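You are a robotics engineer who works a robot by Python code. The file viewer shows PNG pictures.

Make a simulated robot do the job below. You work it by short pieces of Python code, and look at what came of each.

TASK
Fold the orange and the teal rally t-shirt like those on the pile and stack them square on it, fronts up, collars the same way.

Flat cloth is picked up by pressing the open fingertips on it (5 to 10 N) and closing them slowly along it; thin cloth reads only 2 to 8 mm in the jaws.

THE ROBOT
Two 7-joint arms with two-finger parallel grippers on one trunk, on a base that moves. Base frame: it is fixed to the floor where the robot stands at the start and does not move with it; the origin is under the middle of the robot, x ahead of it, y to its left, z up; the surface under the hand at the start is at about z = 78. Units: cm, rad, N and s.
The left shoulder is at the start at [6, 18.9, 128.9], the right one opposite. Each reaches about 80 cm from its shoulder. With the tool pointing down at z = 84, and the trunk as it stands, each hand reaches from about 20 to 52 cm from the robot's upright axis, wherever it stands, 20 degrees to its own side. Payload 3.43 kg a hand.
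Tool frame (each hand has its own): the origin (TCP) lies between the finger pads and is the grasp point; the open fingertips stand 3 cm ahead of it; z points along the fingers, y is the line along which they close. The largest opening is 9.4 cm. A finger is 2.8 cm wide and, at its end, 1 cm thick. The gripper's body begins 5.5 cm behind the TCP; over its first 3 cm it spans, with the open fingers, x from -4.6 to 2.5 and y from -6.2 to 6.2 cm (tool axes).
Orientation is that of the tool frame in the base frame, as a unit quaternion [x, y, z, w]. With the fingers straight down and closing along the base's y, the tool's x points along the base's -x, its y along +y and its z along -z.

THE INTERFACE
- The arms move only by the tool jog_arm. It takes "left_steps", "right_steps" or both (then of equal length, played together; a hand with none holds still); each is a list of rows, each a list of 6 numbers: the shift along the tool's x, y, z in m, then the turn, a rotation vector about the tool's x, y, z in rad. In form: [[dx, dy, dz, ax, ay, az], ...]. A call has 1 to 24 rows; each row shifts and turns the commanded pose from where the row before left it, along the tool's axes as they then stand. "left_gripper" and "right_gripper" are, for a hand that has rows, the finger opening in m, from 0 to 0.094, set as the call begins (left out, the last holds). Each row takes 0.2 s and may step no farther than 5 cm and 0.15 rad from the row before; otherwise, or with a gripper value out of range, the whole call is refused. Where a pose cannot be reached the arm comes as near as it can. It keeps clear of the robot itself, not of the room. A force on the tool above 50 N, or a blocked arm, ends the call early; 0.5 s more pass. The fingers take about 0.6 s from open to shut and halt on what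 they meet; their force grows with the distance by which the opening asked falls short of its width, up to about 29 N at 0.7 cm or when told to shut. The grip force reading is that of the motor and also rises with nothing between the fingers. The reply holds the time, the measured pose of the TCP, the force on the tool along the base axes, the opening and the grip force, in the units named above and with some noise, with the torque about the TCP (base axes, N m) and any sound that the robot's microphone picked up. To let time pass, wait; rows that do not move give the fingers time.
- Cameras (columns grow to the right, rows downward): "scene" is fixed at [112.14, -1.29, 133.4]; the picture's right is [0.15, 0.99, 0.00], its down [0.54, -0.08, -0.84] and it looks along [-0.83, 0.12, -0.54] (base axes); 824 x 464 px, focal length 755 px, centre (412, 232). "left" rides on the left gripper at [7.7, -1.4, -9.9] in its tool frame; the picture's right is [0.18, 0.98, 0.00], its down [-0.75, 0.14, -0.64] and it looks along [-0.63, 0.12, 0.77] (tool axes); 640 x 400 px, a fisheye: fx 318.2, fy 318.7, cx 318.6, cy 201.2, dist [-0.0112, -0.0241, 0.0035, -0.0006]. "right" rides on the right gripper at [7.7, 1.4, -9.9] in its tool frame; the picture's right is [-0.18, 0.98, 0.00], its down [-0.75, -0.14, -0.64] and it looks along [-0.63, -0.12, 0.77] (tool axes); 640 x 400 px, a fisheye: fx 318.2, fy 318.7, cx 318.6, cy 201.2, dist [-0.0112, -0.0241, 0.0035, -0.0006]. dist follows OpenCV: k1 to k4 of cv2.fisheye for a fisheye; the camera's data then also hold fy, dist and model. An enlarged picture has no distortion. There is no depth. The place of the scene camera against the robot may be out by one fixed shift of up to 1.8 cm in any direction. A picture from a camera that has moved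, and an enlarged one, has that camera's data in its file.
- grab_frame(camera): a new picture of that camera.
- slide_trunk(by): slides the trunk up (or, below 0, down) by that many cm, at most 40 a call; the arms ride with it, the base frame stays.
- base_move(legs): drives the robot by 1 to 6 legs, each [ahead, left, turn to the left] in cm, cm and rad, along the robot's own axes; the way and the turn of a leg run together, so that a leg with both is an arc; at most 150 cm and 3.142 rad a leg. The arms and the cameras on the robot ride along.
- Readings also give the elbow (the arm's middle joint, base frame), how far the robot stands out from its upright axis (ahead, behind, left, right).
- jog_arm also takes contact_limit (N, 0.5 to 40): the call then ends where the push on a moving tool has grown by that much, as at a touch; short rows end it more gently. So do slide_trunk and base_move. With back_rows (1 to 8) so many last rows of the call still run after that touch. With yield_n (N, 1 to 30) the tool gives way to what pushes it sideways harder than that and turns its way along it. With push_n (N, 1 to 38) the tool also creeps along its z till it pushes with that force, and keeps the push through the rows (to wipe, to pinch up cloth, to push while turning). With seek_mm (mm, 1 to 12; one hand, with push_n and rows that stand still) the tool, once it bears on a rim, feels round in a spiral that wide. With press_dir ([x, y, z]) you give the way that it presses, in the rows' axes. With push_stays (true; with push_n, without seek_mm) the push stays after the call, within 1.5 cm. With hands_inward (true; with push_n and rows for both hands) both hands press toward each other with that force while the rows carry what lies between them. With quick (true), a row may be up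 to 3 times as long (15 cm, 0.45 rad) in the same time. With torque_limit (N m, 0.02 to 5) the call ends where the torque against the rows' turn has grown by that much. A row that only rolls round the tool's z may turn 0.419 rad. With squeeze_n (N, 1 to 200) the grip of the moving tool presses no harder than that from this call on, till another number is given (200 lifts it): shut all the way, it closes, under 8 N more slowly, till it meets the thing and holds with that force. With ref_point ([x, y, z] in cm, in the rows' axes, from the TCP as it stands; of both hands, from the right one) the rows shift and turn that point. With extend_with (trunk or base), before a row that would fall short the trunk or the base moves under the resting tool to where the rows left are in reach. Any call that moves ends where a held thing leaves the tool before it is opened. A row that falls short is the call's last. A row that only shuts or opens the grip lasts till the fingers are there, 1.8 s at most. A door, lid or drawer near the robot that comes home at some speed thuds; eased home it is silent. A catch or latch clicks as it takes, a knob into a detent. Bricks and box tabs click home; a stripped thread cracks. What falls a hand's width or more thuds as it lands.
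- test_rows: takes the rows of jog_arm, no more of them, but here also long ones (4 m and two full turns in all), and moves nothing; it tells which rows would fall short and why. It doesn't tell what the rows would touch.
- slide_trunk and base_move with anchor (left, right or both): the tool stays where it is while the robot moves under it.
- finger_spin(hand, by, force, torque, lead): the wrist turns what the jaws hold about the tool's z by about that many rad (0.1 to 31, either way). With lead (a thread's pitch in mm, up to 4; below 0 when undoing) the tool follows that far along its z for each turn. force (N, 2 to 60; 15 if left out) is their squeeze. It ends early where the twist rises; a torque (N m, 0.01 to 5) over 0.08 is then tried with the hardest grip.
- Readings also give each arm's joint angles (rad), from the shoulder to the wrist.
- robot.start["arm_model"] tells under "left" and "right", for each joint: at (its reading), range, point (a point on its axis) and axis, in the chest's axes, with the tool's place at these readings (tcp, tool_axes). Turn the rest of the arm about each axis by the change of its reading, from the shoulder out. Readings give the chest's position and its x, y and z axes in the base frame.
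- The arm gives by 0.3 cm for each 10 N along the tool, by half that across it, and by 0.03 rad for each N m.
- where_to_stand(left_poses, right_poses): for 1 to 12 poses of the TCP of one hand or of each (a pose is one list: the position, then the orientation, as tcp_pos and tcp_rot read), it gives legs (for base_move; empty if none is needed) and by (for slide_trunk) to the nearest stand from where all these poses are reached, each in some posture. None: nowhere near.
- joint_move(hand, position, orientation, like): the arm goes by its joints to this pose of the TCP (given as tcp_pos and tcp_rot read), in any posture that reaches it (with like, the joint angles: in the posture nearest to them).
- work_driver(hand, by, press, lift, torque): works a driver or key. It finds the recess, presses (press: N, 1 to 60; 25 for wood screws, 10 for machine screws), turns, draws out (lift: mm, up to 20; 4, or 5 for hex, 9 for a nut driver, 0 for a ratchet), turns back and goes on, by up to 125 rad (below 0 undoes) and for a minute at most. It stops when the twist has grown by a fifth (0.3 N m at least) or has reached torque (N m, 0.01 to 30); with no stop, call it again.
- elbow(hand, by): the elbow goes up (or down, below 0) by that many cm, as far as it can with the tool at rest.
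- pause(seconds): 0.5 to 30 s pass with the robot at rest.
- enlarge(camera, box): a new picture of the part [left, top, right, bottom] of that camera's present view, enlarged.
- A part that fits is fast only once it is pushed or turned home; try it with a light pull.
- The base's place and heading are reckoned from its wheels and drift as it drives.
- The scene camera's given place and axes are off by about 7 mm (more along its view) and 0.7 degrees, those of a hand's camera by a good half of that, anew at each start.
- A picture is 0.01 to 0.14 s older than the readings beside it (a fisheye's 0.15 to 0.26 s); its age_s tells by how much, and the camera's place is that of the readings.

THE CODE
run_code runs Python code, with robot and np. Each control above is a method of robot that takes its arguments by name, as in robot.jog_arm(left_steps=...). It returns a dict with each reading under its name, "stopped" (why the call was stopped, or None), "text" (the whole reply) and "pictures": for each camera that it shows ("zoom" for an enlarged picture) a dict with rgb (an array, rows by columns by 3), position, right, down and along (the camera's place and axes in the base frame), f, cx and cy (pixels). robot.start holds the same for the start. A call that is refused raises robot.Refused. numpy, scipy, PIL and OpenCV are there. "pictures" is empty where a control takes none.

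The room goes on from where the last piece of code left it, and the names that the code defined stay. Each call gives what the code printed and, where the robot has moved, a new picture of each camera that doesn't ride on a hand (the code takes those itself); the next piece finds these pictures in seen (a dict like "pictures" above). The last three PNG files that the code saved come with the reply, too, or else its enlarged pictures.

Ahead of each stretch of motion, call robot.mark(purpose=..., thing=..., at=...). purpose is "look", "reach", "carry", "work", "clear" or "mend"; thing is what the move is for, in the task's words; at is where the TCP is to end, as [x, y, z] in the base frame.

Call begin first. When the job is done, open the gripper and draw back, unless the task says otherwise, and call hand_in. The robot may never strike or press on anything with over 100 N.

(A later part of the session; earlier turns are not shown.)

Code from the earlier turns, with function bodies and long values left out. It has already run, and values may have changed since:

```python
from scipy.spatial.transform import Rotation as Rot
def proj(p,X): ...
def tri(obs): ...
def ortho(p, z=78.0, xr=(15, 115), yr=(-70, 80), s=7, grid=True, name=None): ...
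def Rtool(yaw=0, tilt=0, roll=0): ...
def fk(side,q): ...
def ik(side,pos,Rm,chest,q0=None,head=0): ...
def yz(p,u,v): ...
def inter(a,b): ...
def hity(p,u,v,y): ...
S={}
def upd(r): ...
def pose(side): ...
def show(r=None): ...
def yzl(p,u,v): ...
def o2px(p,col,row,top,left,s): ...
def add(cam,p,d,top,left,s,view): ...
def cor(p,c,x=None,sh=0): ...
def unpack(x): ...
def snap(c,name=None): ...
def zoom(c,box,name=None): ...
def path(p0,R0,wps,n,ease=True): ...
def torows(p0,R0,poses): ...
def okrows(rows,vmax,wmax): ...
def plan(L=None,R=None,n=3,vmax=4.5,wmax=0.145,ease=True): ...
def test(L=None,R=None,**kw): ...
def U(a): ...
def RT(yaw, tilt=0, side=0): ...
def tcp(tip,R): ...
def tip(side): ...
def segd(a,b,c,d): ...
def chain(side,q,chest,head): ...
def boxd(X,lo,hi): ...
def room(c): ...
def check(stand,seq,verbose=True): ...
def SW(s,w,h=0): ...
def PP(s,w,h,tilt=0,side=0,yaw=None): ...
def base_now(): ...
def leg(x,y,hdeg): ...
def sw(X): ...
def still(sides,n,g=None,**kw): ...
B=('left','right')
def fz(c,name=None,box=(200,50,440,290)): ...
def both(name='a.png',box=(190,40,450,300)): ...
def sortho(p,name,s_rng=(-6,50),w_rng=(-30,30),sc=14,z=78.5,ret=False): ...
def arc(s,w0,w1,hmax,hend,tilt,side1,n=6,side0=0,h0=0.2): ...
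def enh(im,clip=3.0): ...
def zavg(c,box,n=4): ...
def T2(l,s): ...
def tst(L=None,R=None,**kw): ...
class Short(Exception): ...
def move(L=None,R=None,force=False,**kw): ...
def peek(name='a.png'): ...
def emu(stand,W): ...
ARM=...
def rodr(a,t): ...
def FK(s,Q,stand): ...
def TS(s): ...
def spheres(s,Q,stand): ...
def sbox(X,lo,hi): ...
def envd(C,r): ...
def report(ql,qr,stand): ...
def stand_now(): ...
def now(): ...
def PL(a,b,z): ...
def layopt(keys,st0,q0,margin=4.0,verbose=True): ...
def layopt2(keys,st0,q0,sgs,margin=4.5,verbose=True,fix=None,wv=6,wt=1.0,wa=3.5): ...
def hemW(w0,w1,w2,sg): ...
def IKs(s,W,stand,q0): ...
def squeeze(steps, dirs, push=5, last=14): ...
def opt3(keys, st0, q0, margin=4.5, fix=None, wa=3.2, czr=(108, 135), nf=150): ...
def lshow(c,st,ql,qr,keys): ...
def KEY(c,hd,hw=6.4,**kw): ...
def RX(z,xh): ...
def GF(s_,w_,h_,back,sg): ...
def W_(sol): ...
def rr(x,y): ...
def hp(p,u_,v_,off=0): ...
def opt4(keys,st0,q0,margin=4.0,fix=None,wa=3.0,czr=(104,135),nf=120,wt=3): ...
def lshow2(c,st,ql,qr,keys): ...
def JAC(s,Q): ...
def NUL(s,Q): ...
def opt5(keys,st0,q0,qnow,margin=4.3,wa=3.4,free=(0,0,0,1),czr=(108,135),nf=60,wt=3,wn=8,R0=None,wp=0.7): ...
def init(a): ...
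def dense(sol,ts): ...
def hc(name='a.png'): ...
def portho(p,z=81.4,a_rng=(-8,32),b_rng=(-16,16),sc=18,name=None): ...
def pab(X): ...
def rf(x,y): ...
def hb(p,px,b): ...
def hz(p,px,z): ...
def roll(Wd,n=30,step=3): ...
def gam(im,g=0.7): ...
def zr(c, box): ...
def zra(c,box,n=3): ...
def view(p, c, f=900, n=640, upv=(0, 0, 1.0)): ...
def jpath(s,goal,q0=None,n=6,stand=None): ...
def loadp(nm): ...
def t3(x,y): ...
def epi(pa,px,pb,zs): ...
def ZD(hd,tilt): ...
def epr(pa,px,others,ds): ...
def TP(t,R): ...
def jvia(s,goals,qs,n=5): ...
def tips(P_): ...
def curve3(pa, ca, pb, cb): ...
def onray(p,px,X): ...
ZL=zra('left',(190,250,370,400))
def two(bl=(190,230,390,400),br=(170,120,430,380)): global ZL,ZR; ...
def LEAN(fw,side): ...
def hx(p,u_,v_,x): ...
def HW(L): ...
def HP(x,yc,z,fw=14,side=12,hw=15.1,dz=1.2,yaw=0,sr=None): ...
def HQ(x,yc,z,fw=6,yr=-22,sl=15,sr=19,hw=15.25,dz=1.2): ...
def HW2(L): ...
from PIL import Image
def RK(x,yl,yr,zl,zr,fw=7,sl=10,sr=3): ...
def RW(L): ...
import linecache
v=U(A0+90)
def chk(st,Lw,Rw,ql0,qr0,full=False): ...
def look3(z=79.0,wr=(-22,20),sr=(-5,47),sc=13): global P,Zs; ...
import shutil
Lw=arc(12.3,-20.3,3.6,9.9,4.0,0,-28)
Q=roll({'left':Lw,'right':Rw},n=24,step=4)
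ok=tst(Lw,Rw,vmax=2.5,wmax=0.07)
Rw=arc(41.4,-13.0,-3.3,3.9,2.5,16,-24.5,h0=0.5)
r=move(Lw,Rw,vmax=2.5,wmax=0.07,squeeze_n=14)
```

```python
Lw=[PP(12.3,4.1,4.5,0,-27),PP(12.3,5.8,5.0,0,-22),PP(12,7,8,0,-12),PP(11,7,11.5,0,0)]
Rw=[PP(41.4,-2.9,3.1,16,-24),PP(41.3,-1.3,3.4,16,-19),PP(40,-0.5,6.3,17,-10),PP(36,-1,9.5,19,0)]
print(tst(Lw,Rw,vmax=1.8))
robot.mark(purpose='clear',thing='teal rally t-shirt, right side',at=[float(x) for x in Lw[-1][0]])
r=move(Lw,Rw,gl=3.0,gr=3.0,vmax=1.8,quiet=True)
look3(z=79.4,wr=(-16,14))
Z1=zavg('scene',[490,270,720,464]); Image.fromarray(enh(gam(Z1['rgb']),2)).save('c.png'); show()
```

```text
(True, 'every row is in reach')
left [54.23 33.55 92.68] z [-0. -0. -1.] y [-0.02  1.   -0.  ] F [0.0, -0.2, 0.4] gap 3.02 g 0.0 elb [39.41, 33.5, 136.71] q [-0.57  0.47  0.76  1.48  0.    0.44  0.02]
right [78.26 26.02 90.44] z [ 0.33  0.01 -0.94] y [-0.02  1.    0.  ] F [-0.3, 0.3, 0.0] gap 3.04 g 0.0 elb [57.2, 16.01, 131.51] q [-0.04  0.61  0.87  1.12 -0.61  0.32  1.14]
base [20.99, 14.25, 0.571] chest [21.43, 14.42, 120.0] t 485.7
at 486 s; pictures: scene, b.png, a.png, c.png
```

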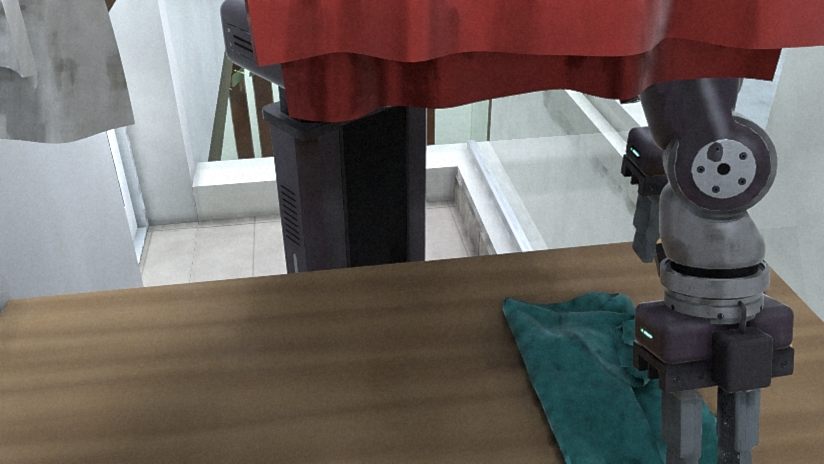

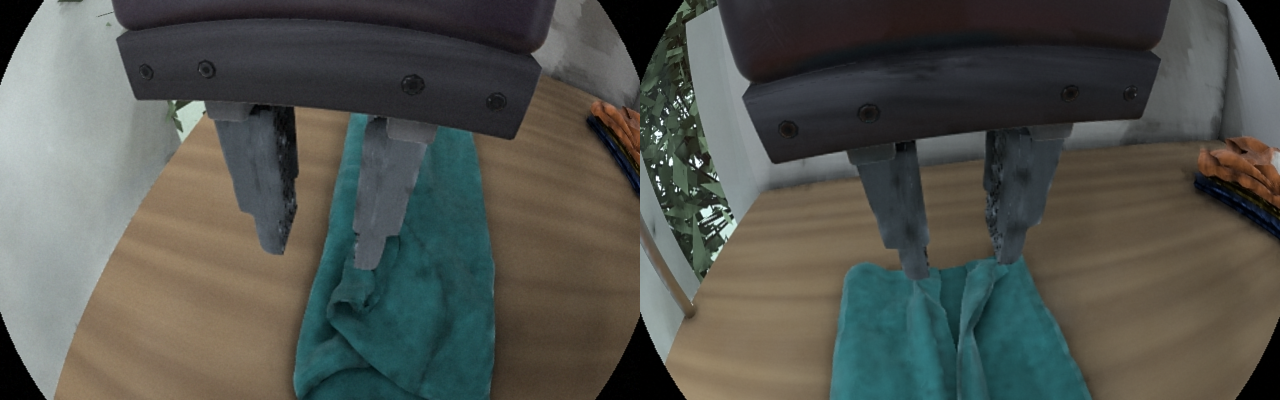

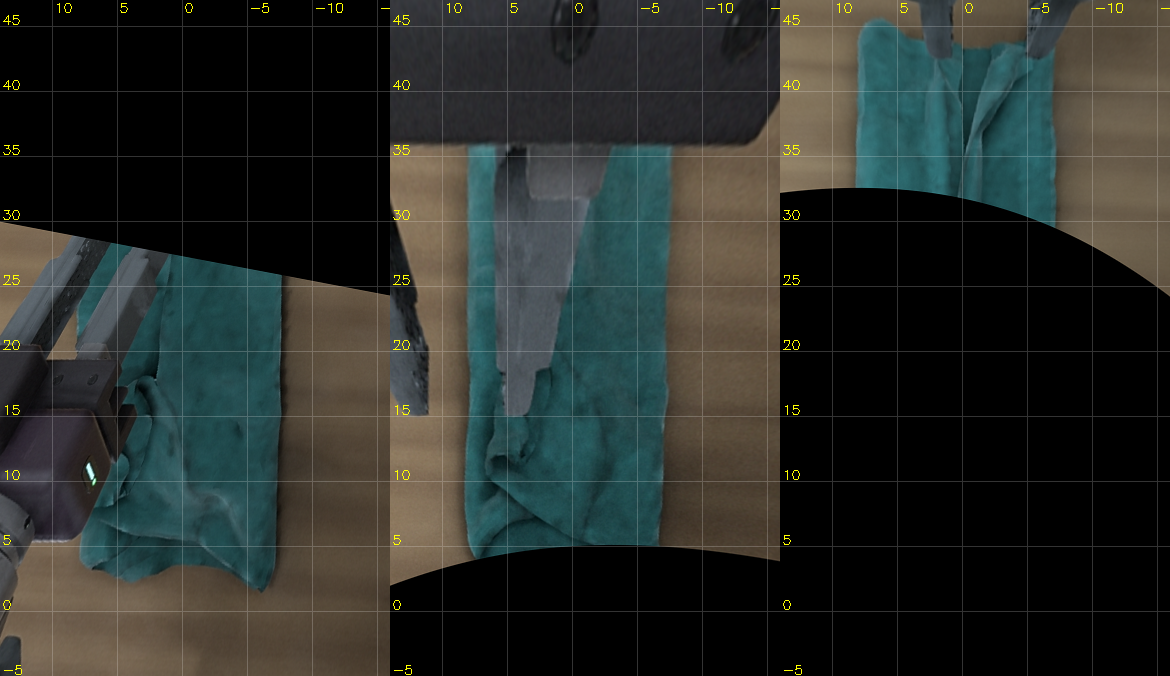

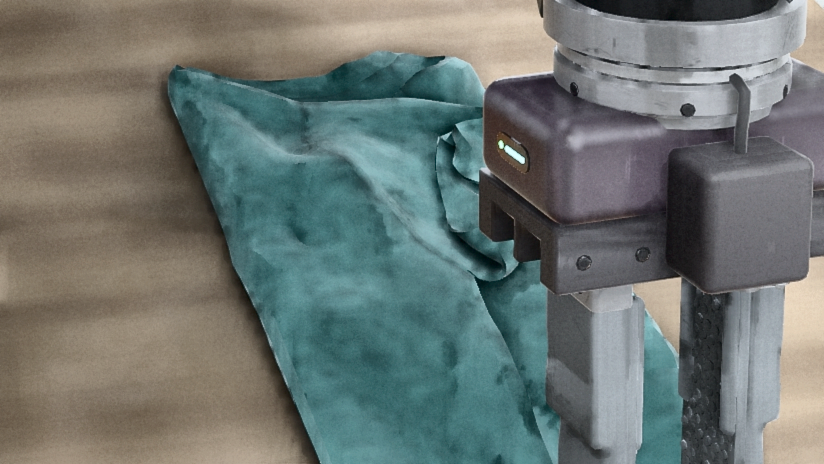

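```python
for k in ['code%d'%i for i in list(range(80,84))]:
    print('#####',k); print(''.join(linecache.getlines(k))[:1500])
two((270,180,520,400),(160,200,460,400))
```

```text
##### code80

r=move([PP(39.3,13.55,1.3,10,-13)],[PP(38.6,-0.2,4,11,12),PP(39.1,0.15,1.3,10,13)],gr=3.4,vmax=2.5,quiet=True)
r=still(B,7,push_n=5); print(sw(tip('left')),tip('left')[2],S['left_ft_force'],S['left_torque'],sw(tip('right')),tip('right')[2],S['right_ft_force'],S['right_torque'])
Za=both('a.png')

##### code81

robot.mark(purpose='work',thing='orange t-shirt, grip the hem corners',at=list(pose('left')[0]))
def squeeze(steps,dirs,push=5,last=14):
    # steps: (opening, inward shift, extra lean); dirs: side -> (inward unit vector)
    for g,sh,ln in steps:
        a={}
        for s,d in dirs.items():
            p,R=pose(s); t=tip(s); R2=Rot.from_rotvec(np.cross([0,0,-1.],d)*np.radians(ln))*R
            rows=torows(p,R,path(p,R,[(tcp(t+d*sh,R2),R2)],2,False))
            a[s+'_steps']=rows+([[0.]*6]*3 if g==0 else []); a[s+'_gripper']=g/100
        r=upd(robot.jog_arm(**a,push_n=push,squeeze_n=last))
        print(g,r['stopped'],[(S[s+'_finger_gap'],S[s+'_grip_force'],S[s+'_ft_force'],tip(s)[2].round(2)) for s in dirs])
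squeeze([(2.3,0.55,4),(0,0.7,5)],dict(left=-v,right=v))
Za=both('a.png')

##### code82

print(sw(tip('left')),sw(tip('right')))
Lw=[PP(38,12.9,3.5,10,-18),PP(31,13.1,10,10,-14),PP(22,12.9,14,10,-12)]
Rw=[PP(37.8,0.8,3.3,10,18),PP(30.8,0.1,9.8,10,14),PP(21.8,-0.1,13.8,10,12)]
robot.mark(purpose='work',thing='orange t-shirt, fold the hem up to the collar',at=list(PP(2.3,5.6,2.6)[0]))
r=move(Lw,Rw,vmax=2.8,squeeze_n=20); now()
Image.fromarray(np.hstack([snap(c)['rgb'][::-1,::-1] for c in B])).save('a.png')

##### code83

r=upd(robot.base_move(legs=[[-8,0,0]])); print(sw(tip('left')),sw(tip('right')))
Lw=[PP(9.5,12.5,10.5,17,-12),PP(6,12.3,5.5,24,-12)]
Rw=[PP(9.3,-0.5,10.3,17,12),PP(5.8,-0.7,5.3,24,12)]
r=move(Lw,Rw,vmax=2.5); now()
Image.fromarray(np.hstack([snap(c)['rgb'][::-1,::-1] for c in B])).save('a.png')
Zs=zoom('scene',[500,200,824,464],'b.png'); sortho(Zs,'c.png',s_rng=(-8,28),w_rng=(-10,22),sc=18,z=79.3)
at 486 s; pictures: a.png
```

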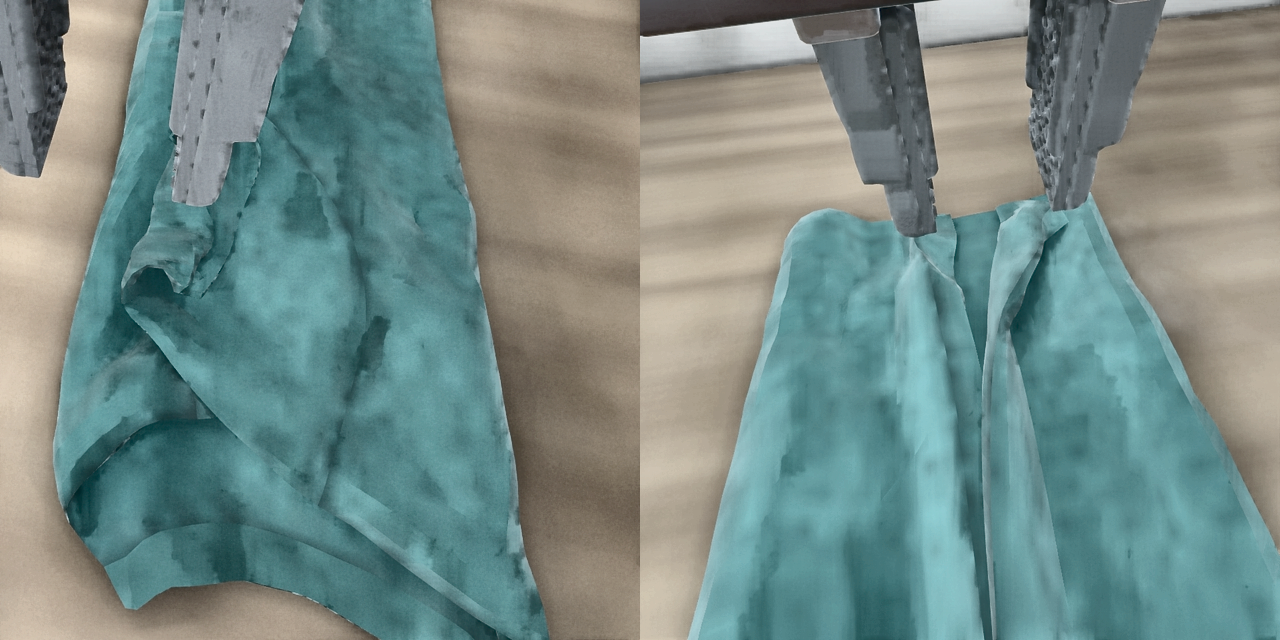

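```python
def hemW(wc,sg,t0=10):
    # sg=+1 left, -1 right
    return [PP(39,wc+sg*6.6,6,t0+2,-sg*12),PP(40.8,wc+sg*6.3,0.5,t0,-sg*13),PP(40.8,wc+sg*5.1,0.6,t0,-sg*22),PP(39.5,wc+sg*5.5,3.5,t0,-sg*19),PP(33,wc+sg*5.7,9.5,12,-sg*16),PP(24.5,wc+sg*5.7,13.5,14,-sg*15),PP(14.5,wc+sg*5.7,10.8,20,-sg*15),PP(9.5,wc+sg*5.7,5.5,27,-sg*15),PP(13,wc+sg*7,12,18,-sg*10)]
for t0 in (10,15):
  LH=hemW(0.5,1,t0); RH=hemW(0.5,-1,t0)
  for st in [(22.5,22.8,0,120),(19,22.8,0,120),(19,22.8,0,116),(17,22.8,0,116),(20,21,6,120),(22.5,22.8,0,124)]:
    chk(st,LH,RH,[0,1,.5,1,0,.5,0],[-0.3,1.2,.5,.9,0.4,.4,0])
```

```text
(22.5, 22.8, 0, 120) err 1.5 4.1 {'Rtable': np.float64(6.2), 'Ltable': np.float64(6.2), 'Rline': np.float64(7.1)} arms 3.9 J4min 0.61 0.57 J6 0.24 0.71 -0.01 0.66 curb 42.3
(19, 22.8, 0, 120) err 0.7 3.0 {'Ltable': np.float64(6.2), 'Rtable': np.float64(6.3), 'Rline': np.float64(7.7)} arms 3.9 J4min 0.43 0.34 J6 0.2 0.83 0.05 0.9 curb 42.3
(19, 22.8, 0, 116) err 0.3 0.0 {'Rtable': np.float64(6.2), 'Ltable': np.float64(6.2), 'Rline': np.float64(7.8)} arms 3.7 J4min 0.55 0.44 J6 0.18 0.8 -0.38 0.85 curb 42.3
(17, 22.8, 0, 116) err 0.0 2.0 {'Ltable': np.float64(6.2), 'Rtable': np.float64(6.3), 'Rline': np.float64(7.9)} arms 3.9 J4min 0.42 0.34 J6 0.17 0.94 0.06 0.94 curb 42.3
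(20, 21, 6, 120) err 0.1 4.2 {'Rtable': np.float64(6.2), 'Ltable': np.float64(6.2), 'Rline': np.float64(7.2)} arms 3.9 J4min 0.38 0.53 J6 0.21 0.94 -0.04 0.68 curb 42.8
(22.5, 22.8, 0, 124) err 1.7 4.3 {'Rtable': np.float64(6.2), 'Ltable': np.float64(6.2), 'Rline': np.float64(6.9)} arms 3.9 J4min 0.49 0.44 J6 0.27 0.79 0.09 0.69 curb 42.3
(22.5, 22.8, 0, 120) err 1.5 4.1 {'Rtable': np.float64(6.0), 'Ltable': np.float64(6.0), 'Rline': np.float64(8.1)} arms 3.9 J4min 0.56 0.6 J6 0.24 0.71 -0.01 0.51 curb 42.3
(19, 22.8, 0, 120) err 0.7 3.0 {'Rtable': np.float64(6.0), 'Ltable': np.float64(6.0), 'Rline': np.float64(8.1)} arms 3.9 J4min 0.5 0.44 J6 0.2 0.65 0.05 0.66 curb 42.3
(19, 22.8, 0, 116) err 0.3 0.0 {'Rtable': np.float64(6.0), 'Ltable': np.float64(6.0), 'Rline': np.float64(8.1)} arms 3.7 J4min 0.61 0.56 J6 0.18 0.64 -0.38 0.64 curb 42.3
(17, 22.8, 0, 116) err 0.0 0.0 {'Rtable': np.float64(6.0), 'Ltable': np.float64(6.0), 'Rline': np.float64(8.1)} arms 3.6 J4min 0.51 0.41 J6 0.17 0.73 -0.33 0.77 curb 42.3
(20, 21, 6, 120) err 0.0 4.2 {'Rtable': np.float64(6.0), 'Ltable': np.float64(6.0), 'Rline': np.float64(8.1)} arms 3.9 J4min 0.45 0.58 J6 0.21 0.7 -0.04 0.52 curb 42.8
(22.5, 22.8, 0, 124) err 1.7 4.3 {'Rtable': np.float64(6.0), 'Ltable': np.float64(6.0), 'Rline': np.float64(8.1)} arms 3.9 J4min 0.44 0.48 J6 0.28 0.79 0.09 0.59 curb 42.3
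at 486 s; pictures: none, as the robot has not moved
```

```python
for s in B: print(ARM[s]['rng'].round(2).tolist())
def dense(W,n=4):
    return [W[0]]+path(*W[0],W[1:],n*(len(W)-1),False)
LH=hemW(0.5,1,15); RH=hemW(0.5,-1,15)
for st in [(17,22.8,0,118),(15,22.8,0,116)]:
    ql,El=IKs('left',dense(LH),st,[0,1,.5,1,0,.5,0]); qr,Er=IKs('right',dense(RH),st,[-0.3,1.2,.5,.9,0.4,.4,0])
    print(st,max(El),max(Er)); print(np.c_[ql,qr,Er][::3].round(2))
```

```text
[[-2.25, 2.25], [-0.31, 2.71], [-0.45, 1.66], [0.03, 2.57], [-2.86, 2.86], [-2.01, 0.96], [-3.0, 3.0]]
[[-2.25, 2.25], [-0.31, 2.71], [-0.45, 1.66], [0.03, 2.57], [-2.86, 2.86], [-2.01, 0.96], [-3.0, 3.0]]
(17, 22.8, 0, 118) 0.1 4.2
[[-0.05  1.13  0.42  0.78  0.36  0.53 -0.18 -0.23  1.25  0.28  0.71  0.25
   0.57  0.05  0.  ]
 [-0.05  1.5   0.19  0.51  0.32  0.67 -0.13 -0.22  1.83 -0.16  0.35  0.22
   0.83  0.1   0.  ]
 [-0.01  1.49  0.23  0.49  0.54  0.71 -0.3  -0.19  2.05 -0.38  0.23  0.38
   0.94  0.03  0.  ]
 [-0.03  1.12  0.44  0.77  0.53  0.6  -0.32 -0.21  1.57 -0.43  1.19  0.49
   0.56 -0.16  0.  ]
 [-0.04  0.86  0.57  1.    0.52  0.54 -0.33 -0.23  1.37 -0.43  1.51  0.51
   0.47 -0.19  0.  ]
 [-0.06  0.59  0.72  1.22  0.61  0.43 -0.43 -0.26  1.18 -0.43  1.82  0.65
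   0.34 -0.32  0.  ]
 [-0.07  0.34  0.91  1.37  0.77  0.33 -0.58 -0.3   1.06 -0.43  2.1   1.07
   0.2  -0.73  0.  ]
 [-0.1   0.    1.33  1.34  1.05  0.25 -0.84 -0.35  1.02 -0.43  2.36  2.5
   0.23 -2.11  0.  ]
 [-0.13 -0.25  1.64  1.37  1.72  0.19 -1.48 -0.39  1.07 -0.43  2.54  2.84
   0.47 -2.43  1.1 ]
 [-0.18 -0.08  1.64  1.52  2.82  0.45 -2.55 -0.37  1.19 -0.28  2.55  2.84
   0.81 -2.51  4.  ]
 [-0.18 -0.08  1.5   1.58  2.74  0.31 -2.49 -0.39  1.11 -0.34  2.55  2.84
   0.59 -2.48  3.2 ]]
(15, 22.8, 0, 116) 0.0 1.4
[[-0.05  1.2   0.31  0.71  0.31  0.63 -0.12 -0.22  1.33  0.18  0.62  0.22
   0.69  0.09  0.  ]
 [-0.05  1.67 -0.01  0.39  0.27  0.83 -0.06 -0.21  1.84 -0.22  0.34  0.21
   0.85  0.11  1.4 ]
 [-0.01  1.64  0.03  0.39  0.47  0.84 -0.19 -0.18  1.84 -0.22  0.34  0.4
   0.86 -0.    1.  ]
 [-0.03  1.2   0.29  0.76  0.48  0.68 -0.25 -0.2   1.41 -0.07  0.87  0.41
   0.67 -0.08  0.  ]
 [-0.04  0.93  0.42  1.01  0.47  0.61 -0.27 -0.22  1.15  0.02  1.17  0.42
   0.57 -0.1   0.  ]
 [-0.05  0.66  0.55  1.25  0.54  0.49 -0.35 -0.25  0.91  0.1   1.46  0.5
   0.43 -0.18  0.  ]
 [-0.07  0.42  0.71  1.43  0.69  0.37 -0.5  -0.28  0.71  0.23  1.67  0.69
   0.28 -0.34  0.  ]
 [-0.09  0.11  1.11  1.44  0.99  0.26 -0.79 -0.33  0.34  0.8   1.56  1.11
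   0.16 -0.73  0.  ]
 [-0.12 -0.26  1.61  1.32  1.23  0.2  -1.   -0.4  -0.07  1.44  1.32  1.32
   0.1  -0.87  0.  ]
 [-0.17 -0.17  1.64  1.49  2.69  0.35 -2.43 -0.45 -0.11  1.64  1.32  2.84
   0.22 -2.35  1.  ]
 [-0.16 -0.09  1.43  1.58  2.58  0.24 -2.34 -0.47 -0.16  1.61  1.3   2.84
   0.05 -2.35  0.  ]]
at 486 s; pictures: none, as the robot has not moved
```

```python
stH=(22.5,22.8,0,120.0)
s0=np.array(stand_now()); ql0=np.array([S['left_joint angles']]); qr0=np.array([S['right_joint angles']])
for f in (0.33,0.66,1): report(ql0,qr0,s0+(np.array(stH)-s0)*f)
pl,Rl,_=FK('left',ql0,stH); pr,Rr,_=FK('right',qr0,stH); print(pl.round(1),pr.round(1))
def hemW(wc,sg,t0=11):
    return [PP(38.5,wc+sg*6.8,6,t0+2,-sg*12),PP(40.8,wc+sg*6.3,0.5,t0,-sg*13),PP(40.8,wc+sg*5.1,0.6,t0,-sg*22),PP(39.5,wc+sg*5.5,3.5,t0,-sg*19),PP(33.5,wc+sg*5.7,9.5,11,-sg*16),PP(26,wc+sg*5.7,13,11,-sg*15)]
LH=hemW(0.5,1); RH=hemW(0.5,-1)
L0=[(pl[0],Rot.from_matrix(Rl[0])),PP(28,8,10,9,-6)]; R0=[(pr[0],Rot.from_matrix(Rr[0])),PP(36,-13,9,16,6)]
ql,El=IKs('left',dense(L0+LH),stH,ql0[0]); qr,Er=IKs('right',dense(R0+RH),stH,qr0[0]); print(max(El),max(Er)); print(np.c_[ql,qr][::3].round(2)); report(ql[::3],qr[::3],stH)
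st2=(10.5,22.8,0,120)
LE=[PP(14,6.2,13,11,-15),PP(11,6.2,10,14,-15),PP(9.5,6.2,5.5,18,-15),PP(13,7.5,12,12,-10)]; RE=[PP(14,-5.2,13,11,15),PP(11,-5.2,10,14,15),PP(9.5,-5.2,5.5,18,15),PP(13,-6.5,12,12,10)]
ql2,El=IKs('left',dense(LE),st2,ql[-1]); qr2,Er=IKs('right',dense(RE),st2,qr[-1]); print(max(El),max(Er)); print(np.c_[ql2,qr2][::2].round(2))
```

```text
L glass 13.0 table 17.8 | R line 6.8 shelf 10.1 |  arms 7.3
L glass 10.3 line 17.2 | R line 6.9 shelf 11.3 |  arms 7.3
L glass 8.2 line 16.4 | R line 8.5 shelf 13.7 |  arms 7.3
[[60.4 21.2 93.3]] [[76.5  1.9 91. ]]
0.0 0.0
[[-0.57  0.47  0.76  1.48  0.    0.44  0.02 -0.04  0.61  0.87  1.12 -0.61
   0.32  1.14]
 [-0.34  0.42  0.81  1.53  0.09  0.32 -0.08 -0.09  0.68  0.72  1.22 -0.39
   0.24  0.79]
 [-0.17  0.46  0.82  1.45  0.22  0.29 -0.18 -0.14  0.76  0.63  1.21  0.
   0.25  0.26]
 [-0.1   0.58  0.79  1.31  0.33  0.3  -0.17 -0.2   0.86  0.6   1.07  0.24
   0.34 -0.02]
 [-0.07  0.82  0.68  1.04  0.4   0.4  -0.25 -0.25  1.07  0.49  0.87  0.34
   0.46 -0.04]
 [-0.05  1.13  0.53  0.79  0.42  0.5  -0.26 -0.23  1.41  0.3   0.62  0.32
   0.6  -0.01]
 [-0.02  1.31  0.47  0.62  0.61  0.62 -0.41 -0.2   1.35  0.39  0.61  0.57
   0.6  -0.23]
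 [-0.03  1.01  0.63  0.83  0.62  0.54 -0.44 -0.23  1.01  0.57  0.88  0.56
   0.5  -0.23]
 [-0.05  0.69  0.79  1.08  0.65  0.44 -0.48 -0.26  0.75  0.7   1.1   0.58
   0.4  -0.25]
 [-0.07  0.41  0.95  1.29  0.75  0.36 -0.58 -0.29  0.51  0.83  1.29  0.67
   0.32 -0.32]]
L glass 8.2 line 16.4 | R line 8.5 shelf 13.7 |  arms 7.3
L glass 8.2 line 14.7 | R line 8.3 shelf 13.7 |  arms 10.1
L glass 8.2 line 12.5 | R line 7.6 shelf 13.7 |  arms 12.5
L glass 8.2 line 10.0 | R line 7.0 shelf 13.7 |  arms 9.9
L line 7.6 glass 8.2 | R line 7.6 table 12.5 |  arms 5.4
L glass 8.2 line 8.7 | R table 7.1 line 10.6 |  arms 5.1
L table 6.4 glass 8.2 | R table 7.2 line 10.5 |  arms 5.3
L glass 8.2 line 8.3 | R line 7.8 table 12.5 |  arms 5.1
L line 7.8 glass 8.2 | R line 7.6 shelf 13.7 |  arms 4.5
L glass 8.2 line 10.7 | R line 10.4 shelf 13.7 |  arms 4.2
0.0 0.0
[[-0.08  0.31  1.01  1.35  0.79  0.34 -0.61 -0.3   0.42  0.89  1.34  0.71
   0.3  -0.35]
 [-0.09  0.19  1.25  1.28  0.96  0.28 -0.77 -0.33  0.3   1.13  1.27  0.87
   0.23 -0.5 ]
 [-0.1   0.1   1.51  1.13  1.12  0.24 -0.91 -0.35  0.22  1.39  1.1   1.01
   0.18 -0.62]
 [-0.11  0.13  1.64  1.03  1.53  0.21 -1.33 -0.37  0.19  1.64  0.89  1.18
   0.14 -0.76]
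 [-0.12  0.17  1.54  1.1   1.52  0.19 -1.32 -0.37  0.24  1.53  0.97  1.14
   0.13 -0.73]
 [-0.12  0.29  1.23  1.31  1.39  0.17 -1.2  -0.36  0.35  1.19  1.23  1.01
   0.12 -0.63]
 [-0.1   0.5   0.66  1.67  1.08  0.16 -0.92 -0.33  0.53  0.67  1.56  0.66
   0.16 -0.31]]
at 486 s; pictures: none, as the robot has not moved
```

```python
robot.mark(purpose='reach',thing='teal rally t-shirt, hem corners',at=[float(x) for x in LH[0][0]])
r=upd(robot.base_move(legs=[leg(22.5,22.6,0)])); print(r['stopped'],stand_now())
Lw=[PP(28,8,10,9,-6),LH[0]]; Rw=[PP(36,-13,9,16,6),RH[0]]
print(tst(Lw,Rw))
Zs=zavg('scene',[480,250,824,464]); Image.fromarray(enh(gam(Zs['rgb']),2)).save('c.png')
r=move(Lw,Rw,gl=3.4,gr=3.4,vmax=3.5,quiet=True); show()
P=hc('b.png')
Image.fromarray(np.hstack([sortho(P[c],None,s_rng=(28,48),w_rng=(-12,12),sc=26,z=79.1,ret=True) for c in B])).save('a.png')
```

```text
None (22.95, 22.66, np.float64(-0.3265824063677513), 120.0)
(True, 'every row is in reach')
left [81.   35.01 87.07] z [ 0.23 -0.2  -0.95] y [-0.02  0.98 -0.21] F [-0.2, 0.2, 0.3] gap 3.43 g 0.0 elb [57.21, 40.01, 126.89] q [-0.05  0.91  0.65  0.95  0.46  0.43 -0.3 ]
right [81.31 20.18 87.04] z [ 0.22  0.21 -0.95] y [-0.03  0.98  0.21] F [0.1, 0.5, 0.2] gap 3.43 g 0.1 elb [57.58, 11.1, 126.2] q [-0.25  1.04  0.45  0.98  0.37  0.42 -0.07]
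base [22.34, 22.78, -0.002] chest [23.07, 22.78, 120.0] t 491.1
at 491 s; pictures: scene, c.png, b.png, a.png
```

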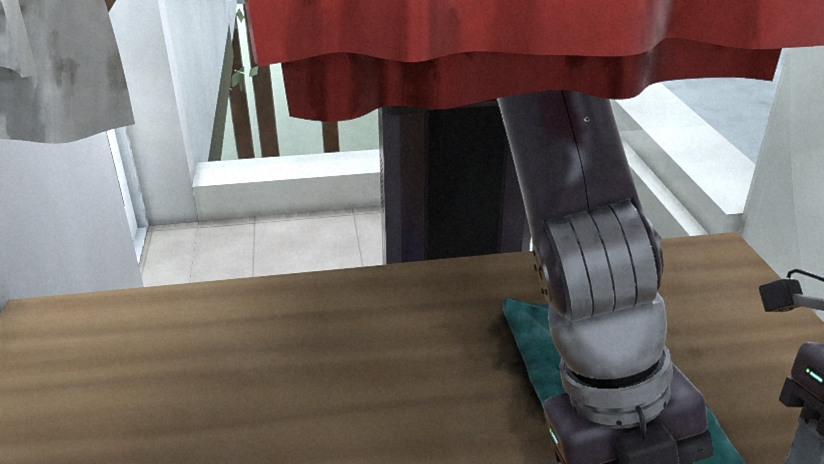

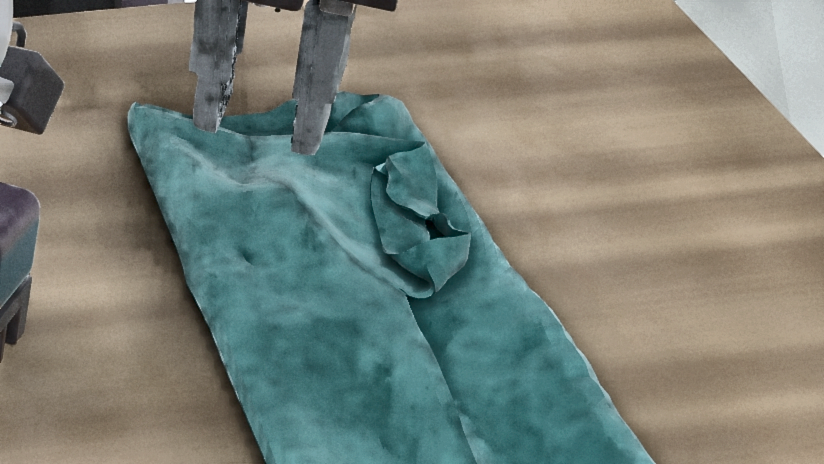

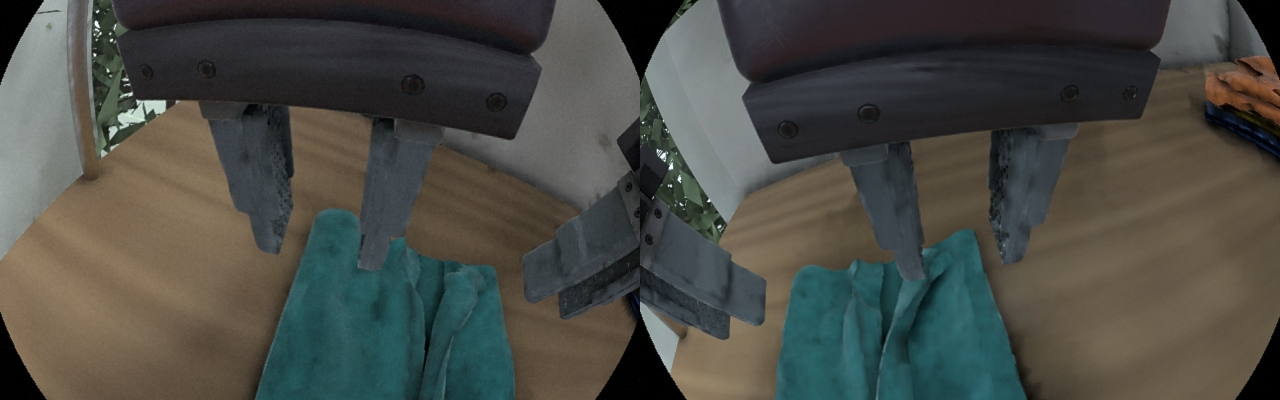

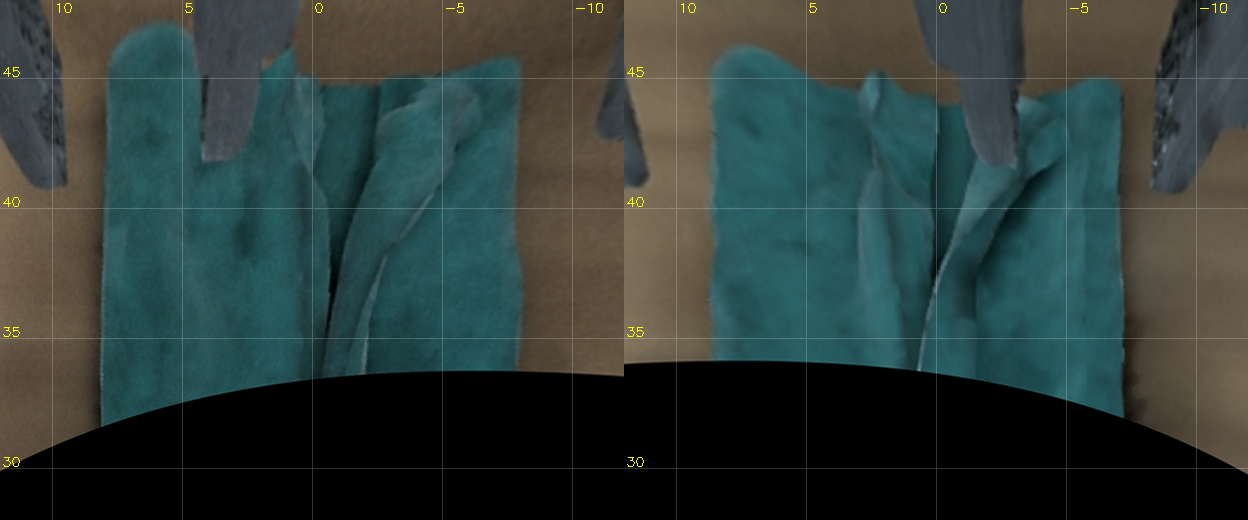

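```python
for nm,a,b in [('upper corner',(385,163),(178,292)),('upper corner b',(375,168),(200,297)),('ridge top',(432,145),(124,292)),('lower',(415,280),(260,142)),('mid',(428,218),(212,245)),('crease',(255,178),(322,503)),('shoulder',(402,100),(62,500)),('collar R',(133,105),(545,635))]:
    X,e=tri([(Zs,*a),(ZL,*rr(*b))]); print(nm,sw(X),round(X[2]-78.2,1),round(e[0],2))
print(Zs['rgb'].shape)
Z2=zoom('left',(0,0,640,400)) if False else None
```

```text
upper corner [10.6  4.3] 2.8 0.34
upper corner b [10.7  3.6] 2.6 0.21
ridge top [10.2  6.5] 3.3 0.01
lower [18.1  2. ] 2.4 0.18
mid [13.5  4.2] 1.9 0.77
crease [ 6. -1.] -1.0 0.27
shoulder [4.2 7.6] 1.5 0.22
collar R [ 3.4 -6.5] 2.3 0.4
(464, 824, 3)
at 491 s; pictures: none, as the robot has not moved
```

```python
Lw=[PP(41.2,7.0,3.8,11,-13),PP(41.9,6.75,1.3,11,-13)]; Rw=[PP(40.7,-6.1,3.8,11,13),PP(41.3,-5.85,1.3,11,13)]
Q=roll({'left':Lw,'right':Rw},n=8,step=4); print(tst(Lw,Rw))
robot.mark(purpose='reach',thing='teal rally t-shirt, hem corners',at=[float(x) for x in Lw[-1][0]])
r=move(Lw,Rw,vmax=2.0,quiet=True)
r=still(B,7,push_n=5); print(r['stopped'],sw(tip('left')),tip('left')[2],S['left_ft_force'],sw(tip('right')),tip('right')[2],S['right_ft_force'])
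two((190,130,450,390),(190,130,450,390))
```

```text
left ikerr 0.0 [-0.04  1.29  0.43  0.67  0.39  0.58 -0.22]
right ikerr 0.0 [-0.24  1.4   0.26  0.68  0.32  0.59 -0.02]
L line 7.2 glass 8.3 | R line 7.4 table 10.6 |  arms 5.0
L table 7.9 glass 8.3 | R table 7.9 line 9.5 |  arms 4.5
(True, 'every row is in reach')
None [42.   6.7] 79.00791685044662 [-2.6, 1.9, 7.3] [41.4 -5.7] 78.74834391526981 [-0.7, -0.6, 3.7]
at 494 s; pictures: scene, a.png
```

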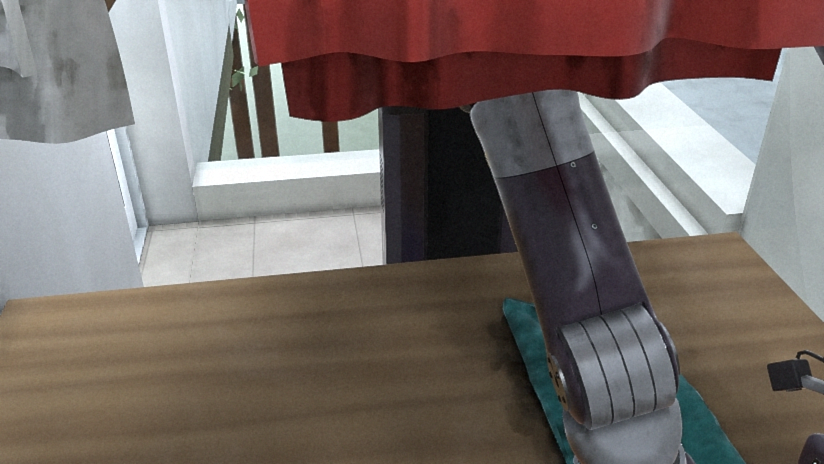

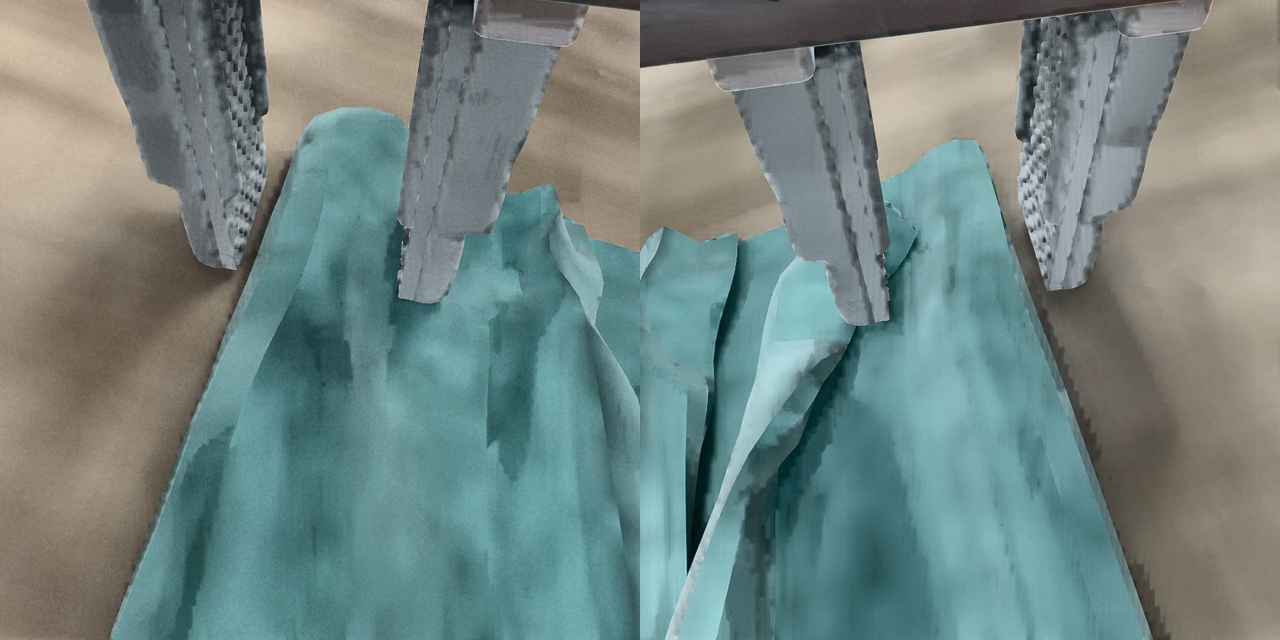

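```python
robot.mark(purpose='work',thing='teal rally t-shirt, grip the hem corners',at=[float(x) for x in pose('left')[0]])
squeeze([(2.3,0.55,4),(0,0.7,5)],dict(left=-v,right=v))
print(sw(tip('left')),sw(tip('right'))); show()
two((190,130,450,390),(190,130,450,390))
```

```text
2.3 None [(2.18, 1.2, [-1.8, 2.8, 3.7], np.float64(79.04)), (2.21, 0.8, [-1.6, -3.2, 5.6], np.float64(78.75))]
0 None [(0.39, 15.8, [0.2, 0.4, 2.8], np.float64(78.89)), (0.44, 15.2, [0.2, 0.0, 3.5], np.float64(78.62))]
[42.1  5.4] [41.5 -4.4]
left [84.65 33.65 81.61] z [ 0.2  -0.37 -0.91] y [-0.02  0.92 -0.38] F [0.2, 0.4, 2.8] gap 0.39 g 15.8 elb [59.09, 41.39, 117.79] q [-0.    1.32  0.46  0.6   0.65  0.65 -0.44]
right [84.29 21.64 81.35] z [ 0.18  0.38 -0.91] y [-0.02  0.93  0.38] F [0.2, 0.0, 3.5] gap 0.44 g 15.2 elb [58.89, 9.81, 117.0] q [-0.2   1.42  0.3   0.62  0.61  0.61 -0.26]
base [22.34, 22.78, -0.002] chest [23.02, 22.8, 120.05] t 497.0
at 497 s; pictures: scene, a.png
```

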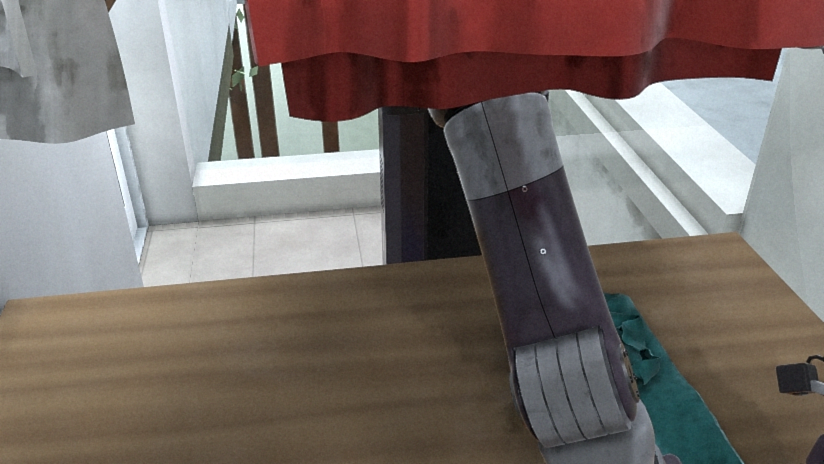

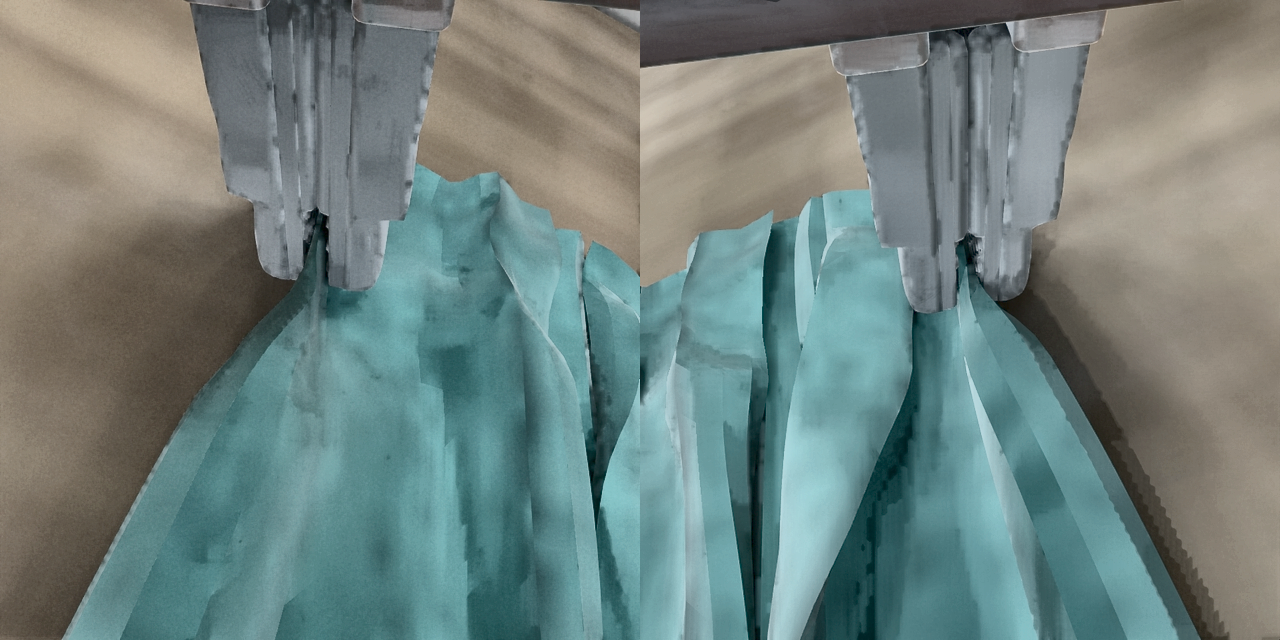

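```python
Lw=[PP(40.6,5.8,3.5,11,-20),PP(34.3,6.05,9.6,11,-17),PP(26.8,6.05,13,11,-16)]
Rw=[PP(40.1,-4.8,3.3,11,20),PP(33.8,-5.05,9.4,11,17),PP(26.3,-5.05,12.8,11,16)]
Q=roll({'left':Lw,'right':Rw},n=12,step=4); print(tst(Lw,Rw,vmax=2.6))
robot.mark(purpose='work',thing='teal rally t-shirt, fold the hem up to the collar',at=[float(x) for x in PP(13,6,5.5,18,-15)[0]])
r=move(Lw,Rw,vmax=2.6,squeeze_n=20)
P=hc('b.png')
```

```text
left ikerr 0.0 [-0.06  0.32  1.02  1.33  0.82  0.35 -0.65]
right ikerr 0.0 [-0.31  0.45  0.85  1.38  0.81  0.29 -0.45]
L line 7.6 glass 8.3 | R line 7.6 table 12.0 |  arms 5.0
L line 7.6 glass 8.3 | R line 7.7 shelf 13.5 |  arms 4.5
L glass 8.3 line 11.7 | R line 11.8 shelf 13.5 |  arms 4.2
(True, 'every row is in reach')
left [69.24 33.62 93.93] z [ 0.2  -0.26 -0.94] y [-0.02  0.96 -0.27] F [-0.2, 0.3, 0.2] gap 0.36 g 16.9 elb [49.6, 40.1, 136.19] q [-0.07  0.29  1.03  1.35  0.8   0.35 -0.63]
right [69.12 21.   93.75] z [ 0.19  0.27 -0.95] y [-0.02  0.96  0.27] F [0.4, 0.5, -0.3] gap 0.42 g 15.0 elb [50.41, 10.8, 136.2] q [-0.31  0.43  0.84  1.4   0.78  0.28 -0.42]
base [22.34, 22.78, -0.002] chest [22.97, 22.8, 120.0] t 499.7
err {'left': (array([-0.14, -0.09, -0.1 ]), 0.004), 'right': (array([-0.02,  0.02, -0.08]), 0.009)}
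at 500 s; pictures: scene, b.png
```

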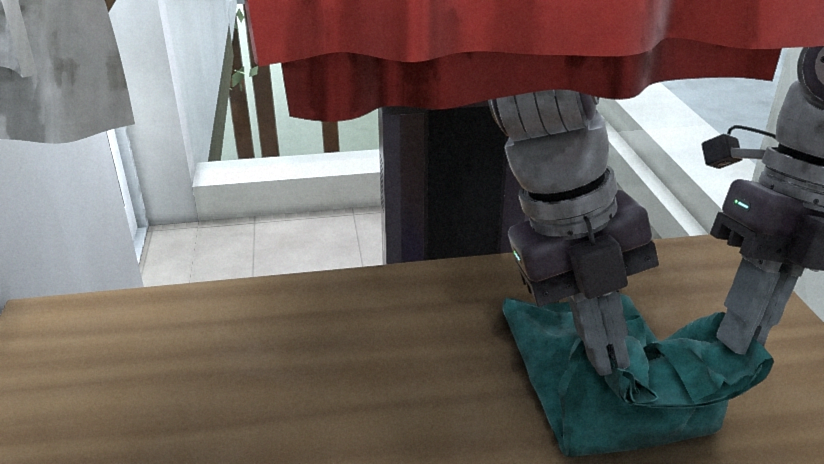

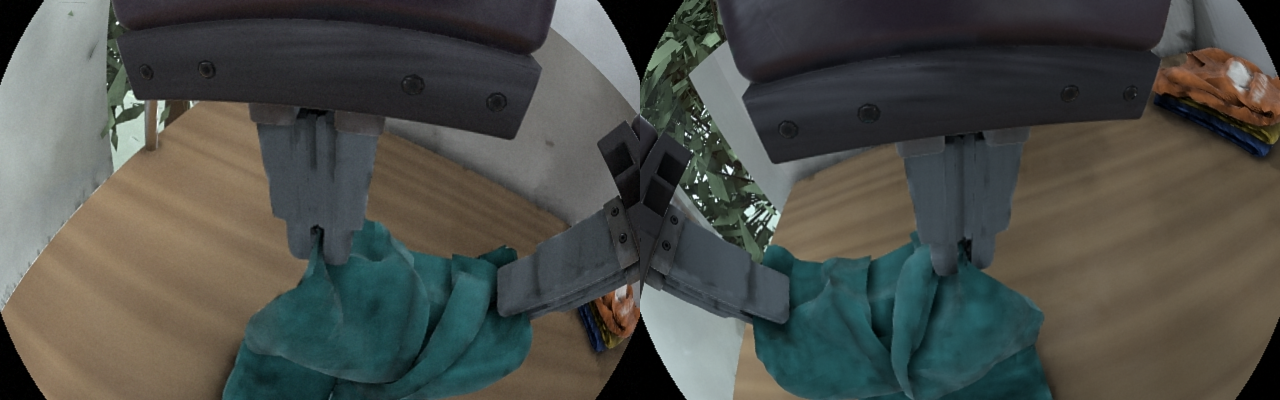

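```python
def mz(z=79.4,box=(480,230,824,464)):
    global Zs
    Zs=zavg('scene',list(box)); Image.fromarray(enh(gam(Zs['rgb']),2)).save('c.png'); sortho(Zs,'a.png',s_rng=(-4,30),w_rng=(-14,14),sc=20,z=z)
r=upd(robot.base_move(legs=[[-9,0,0]])); print(r['stopped'],sw(tip('left')),sw(tip('right')),tip('left')[2])
mz(); P=hc('b.png')
```

```text
None [17.6  6.2] [17.1 -4.9] 91.02732458551112
at 502 s; pictures: scene, c.png, a.png, b.png
```

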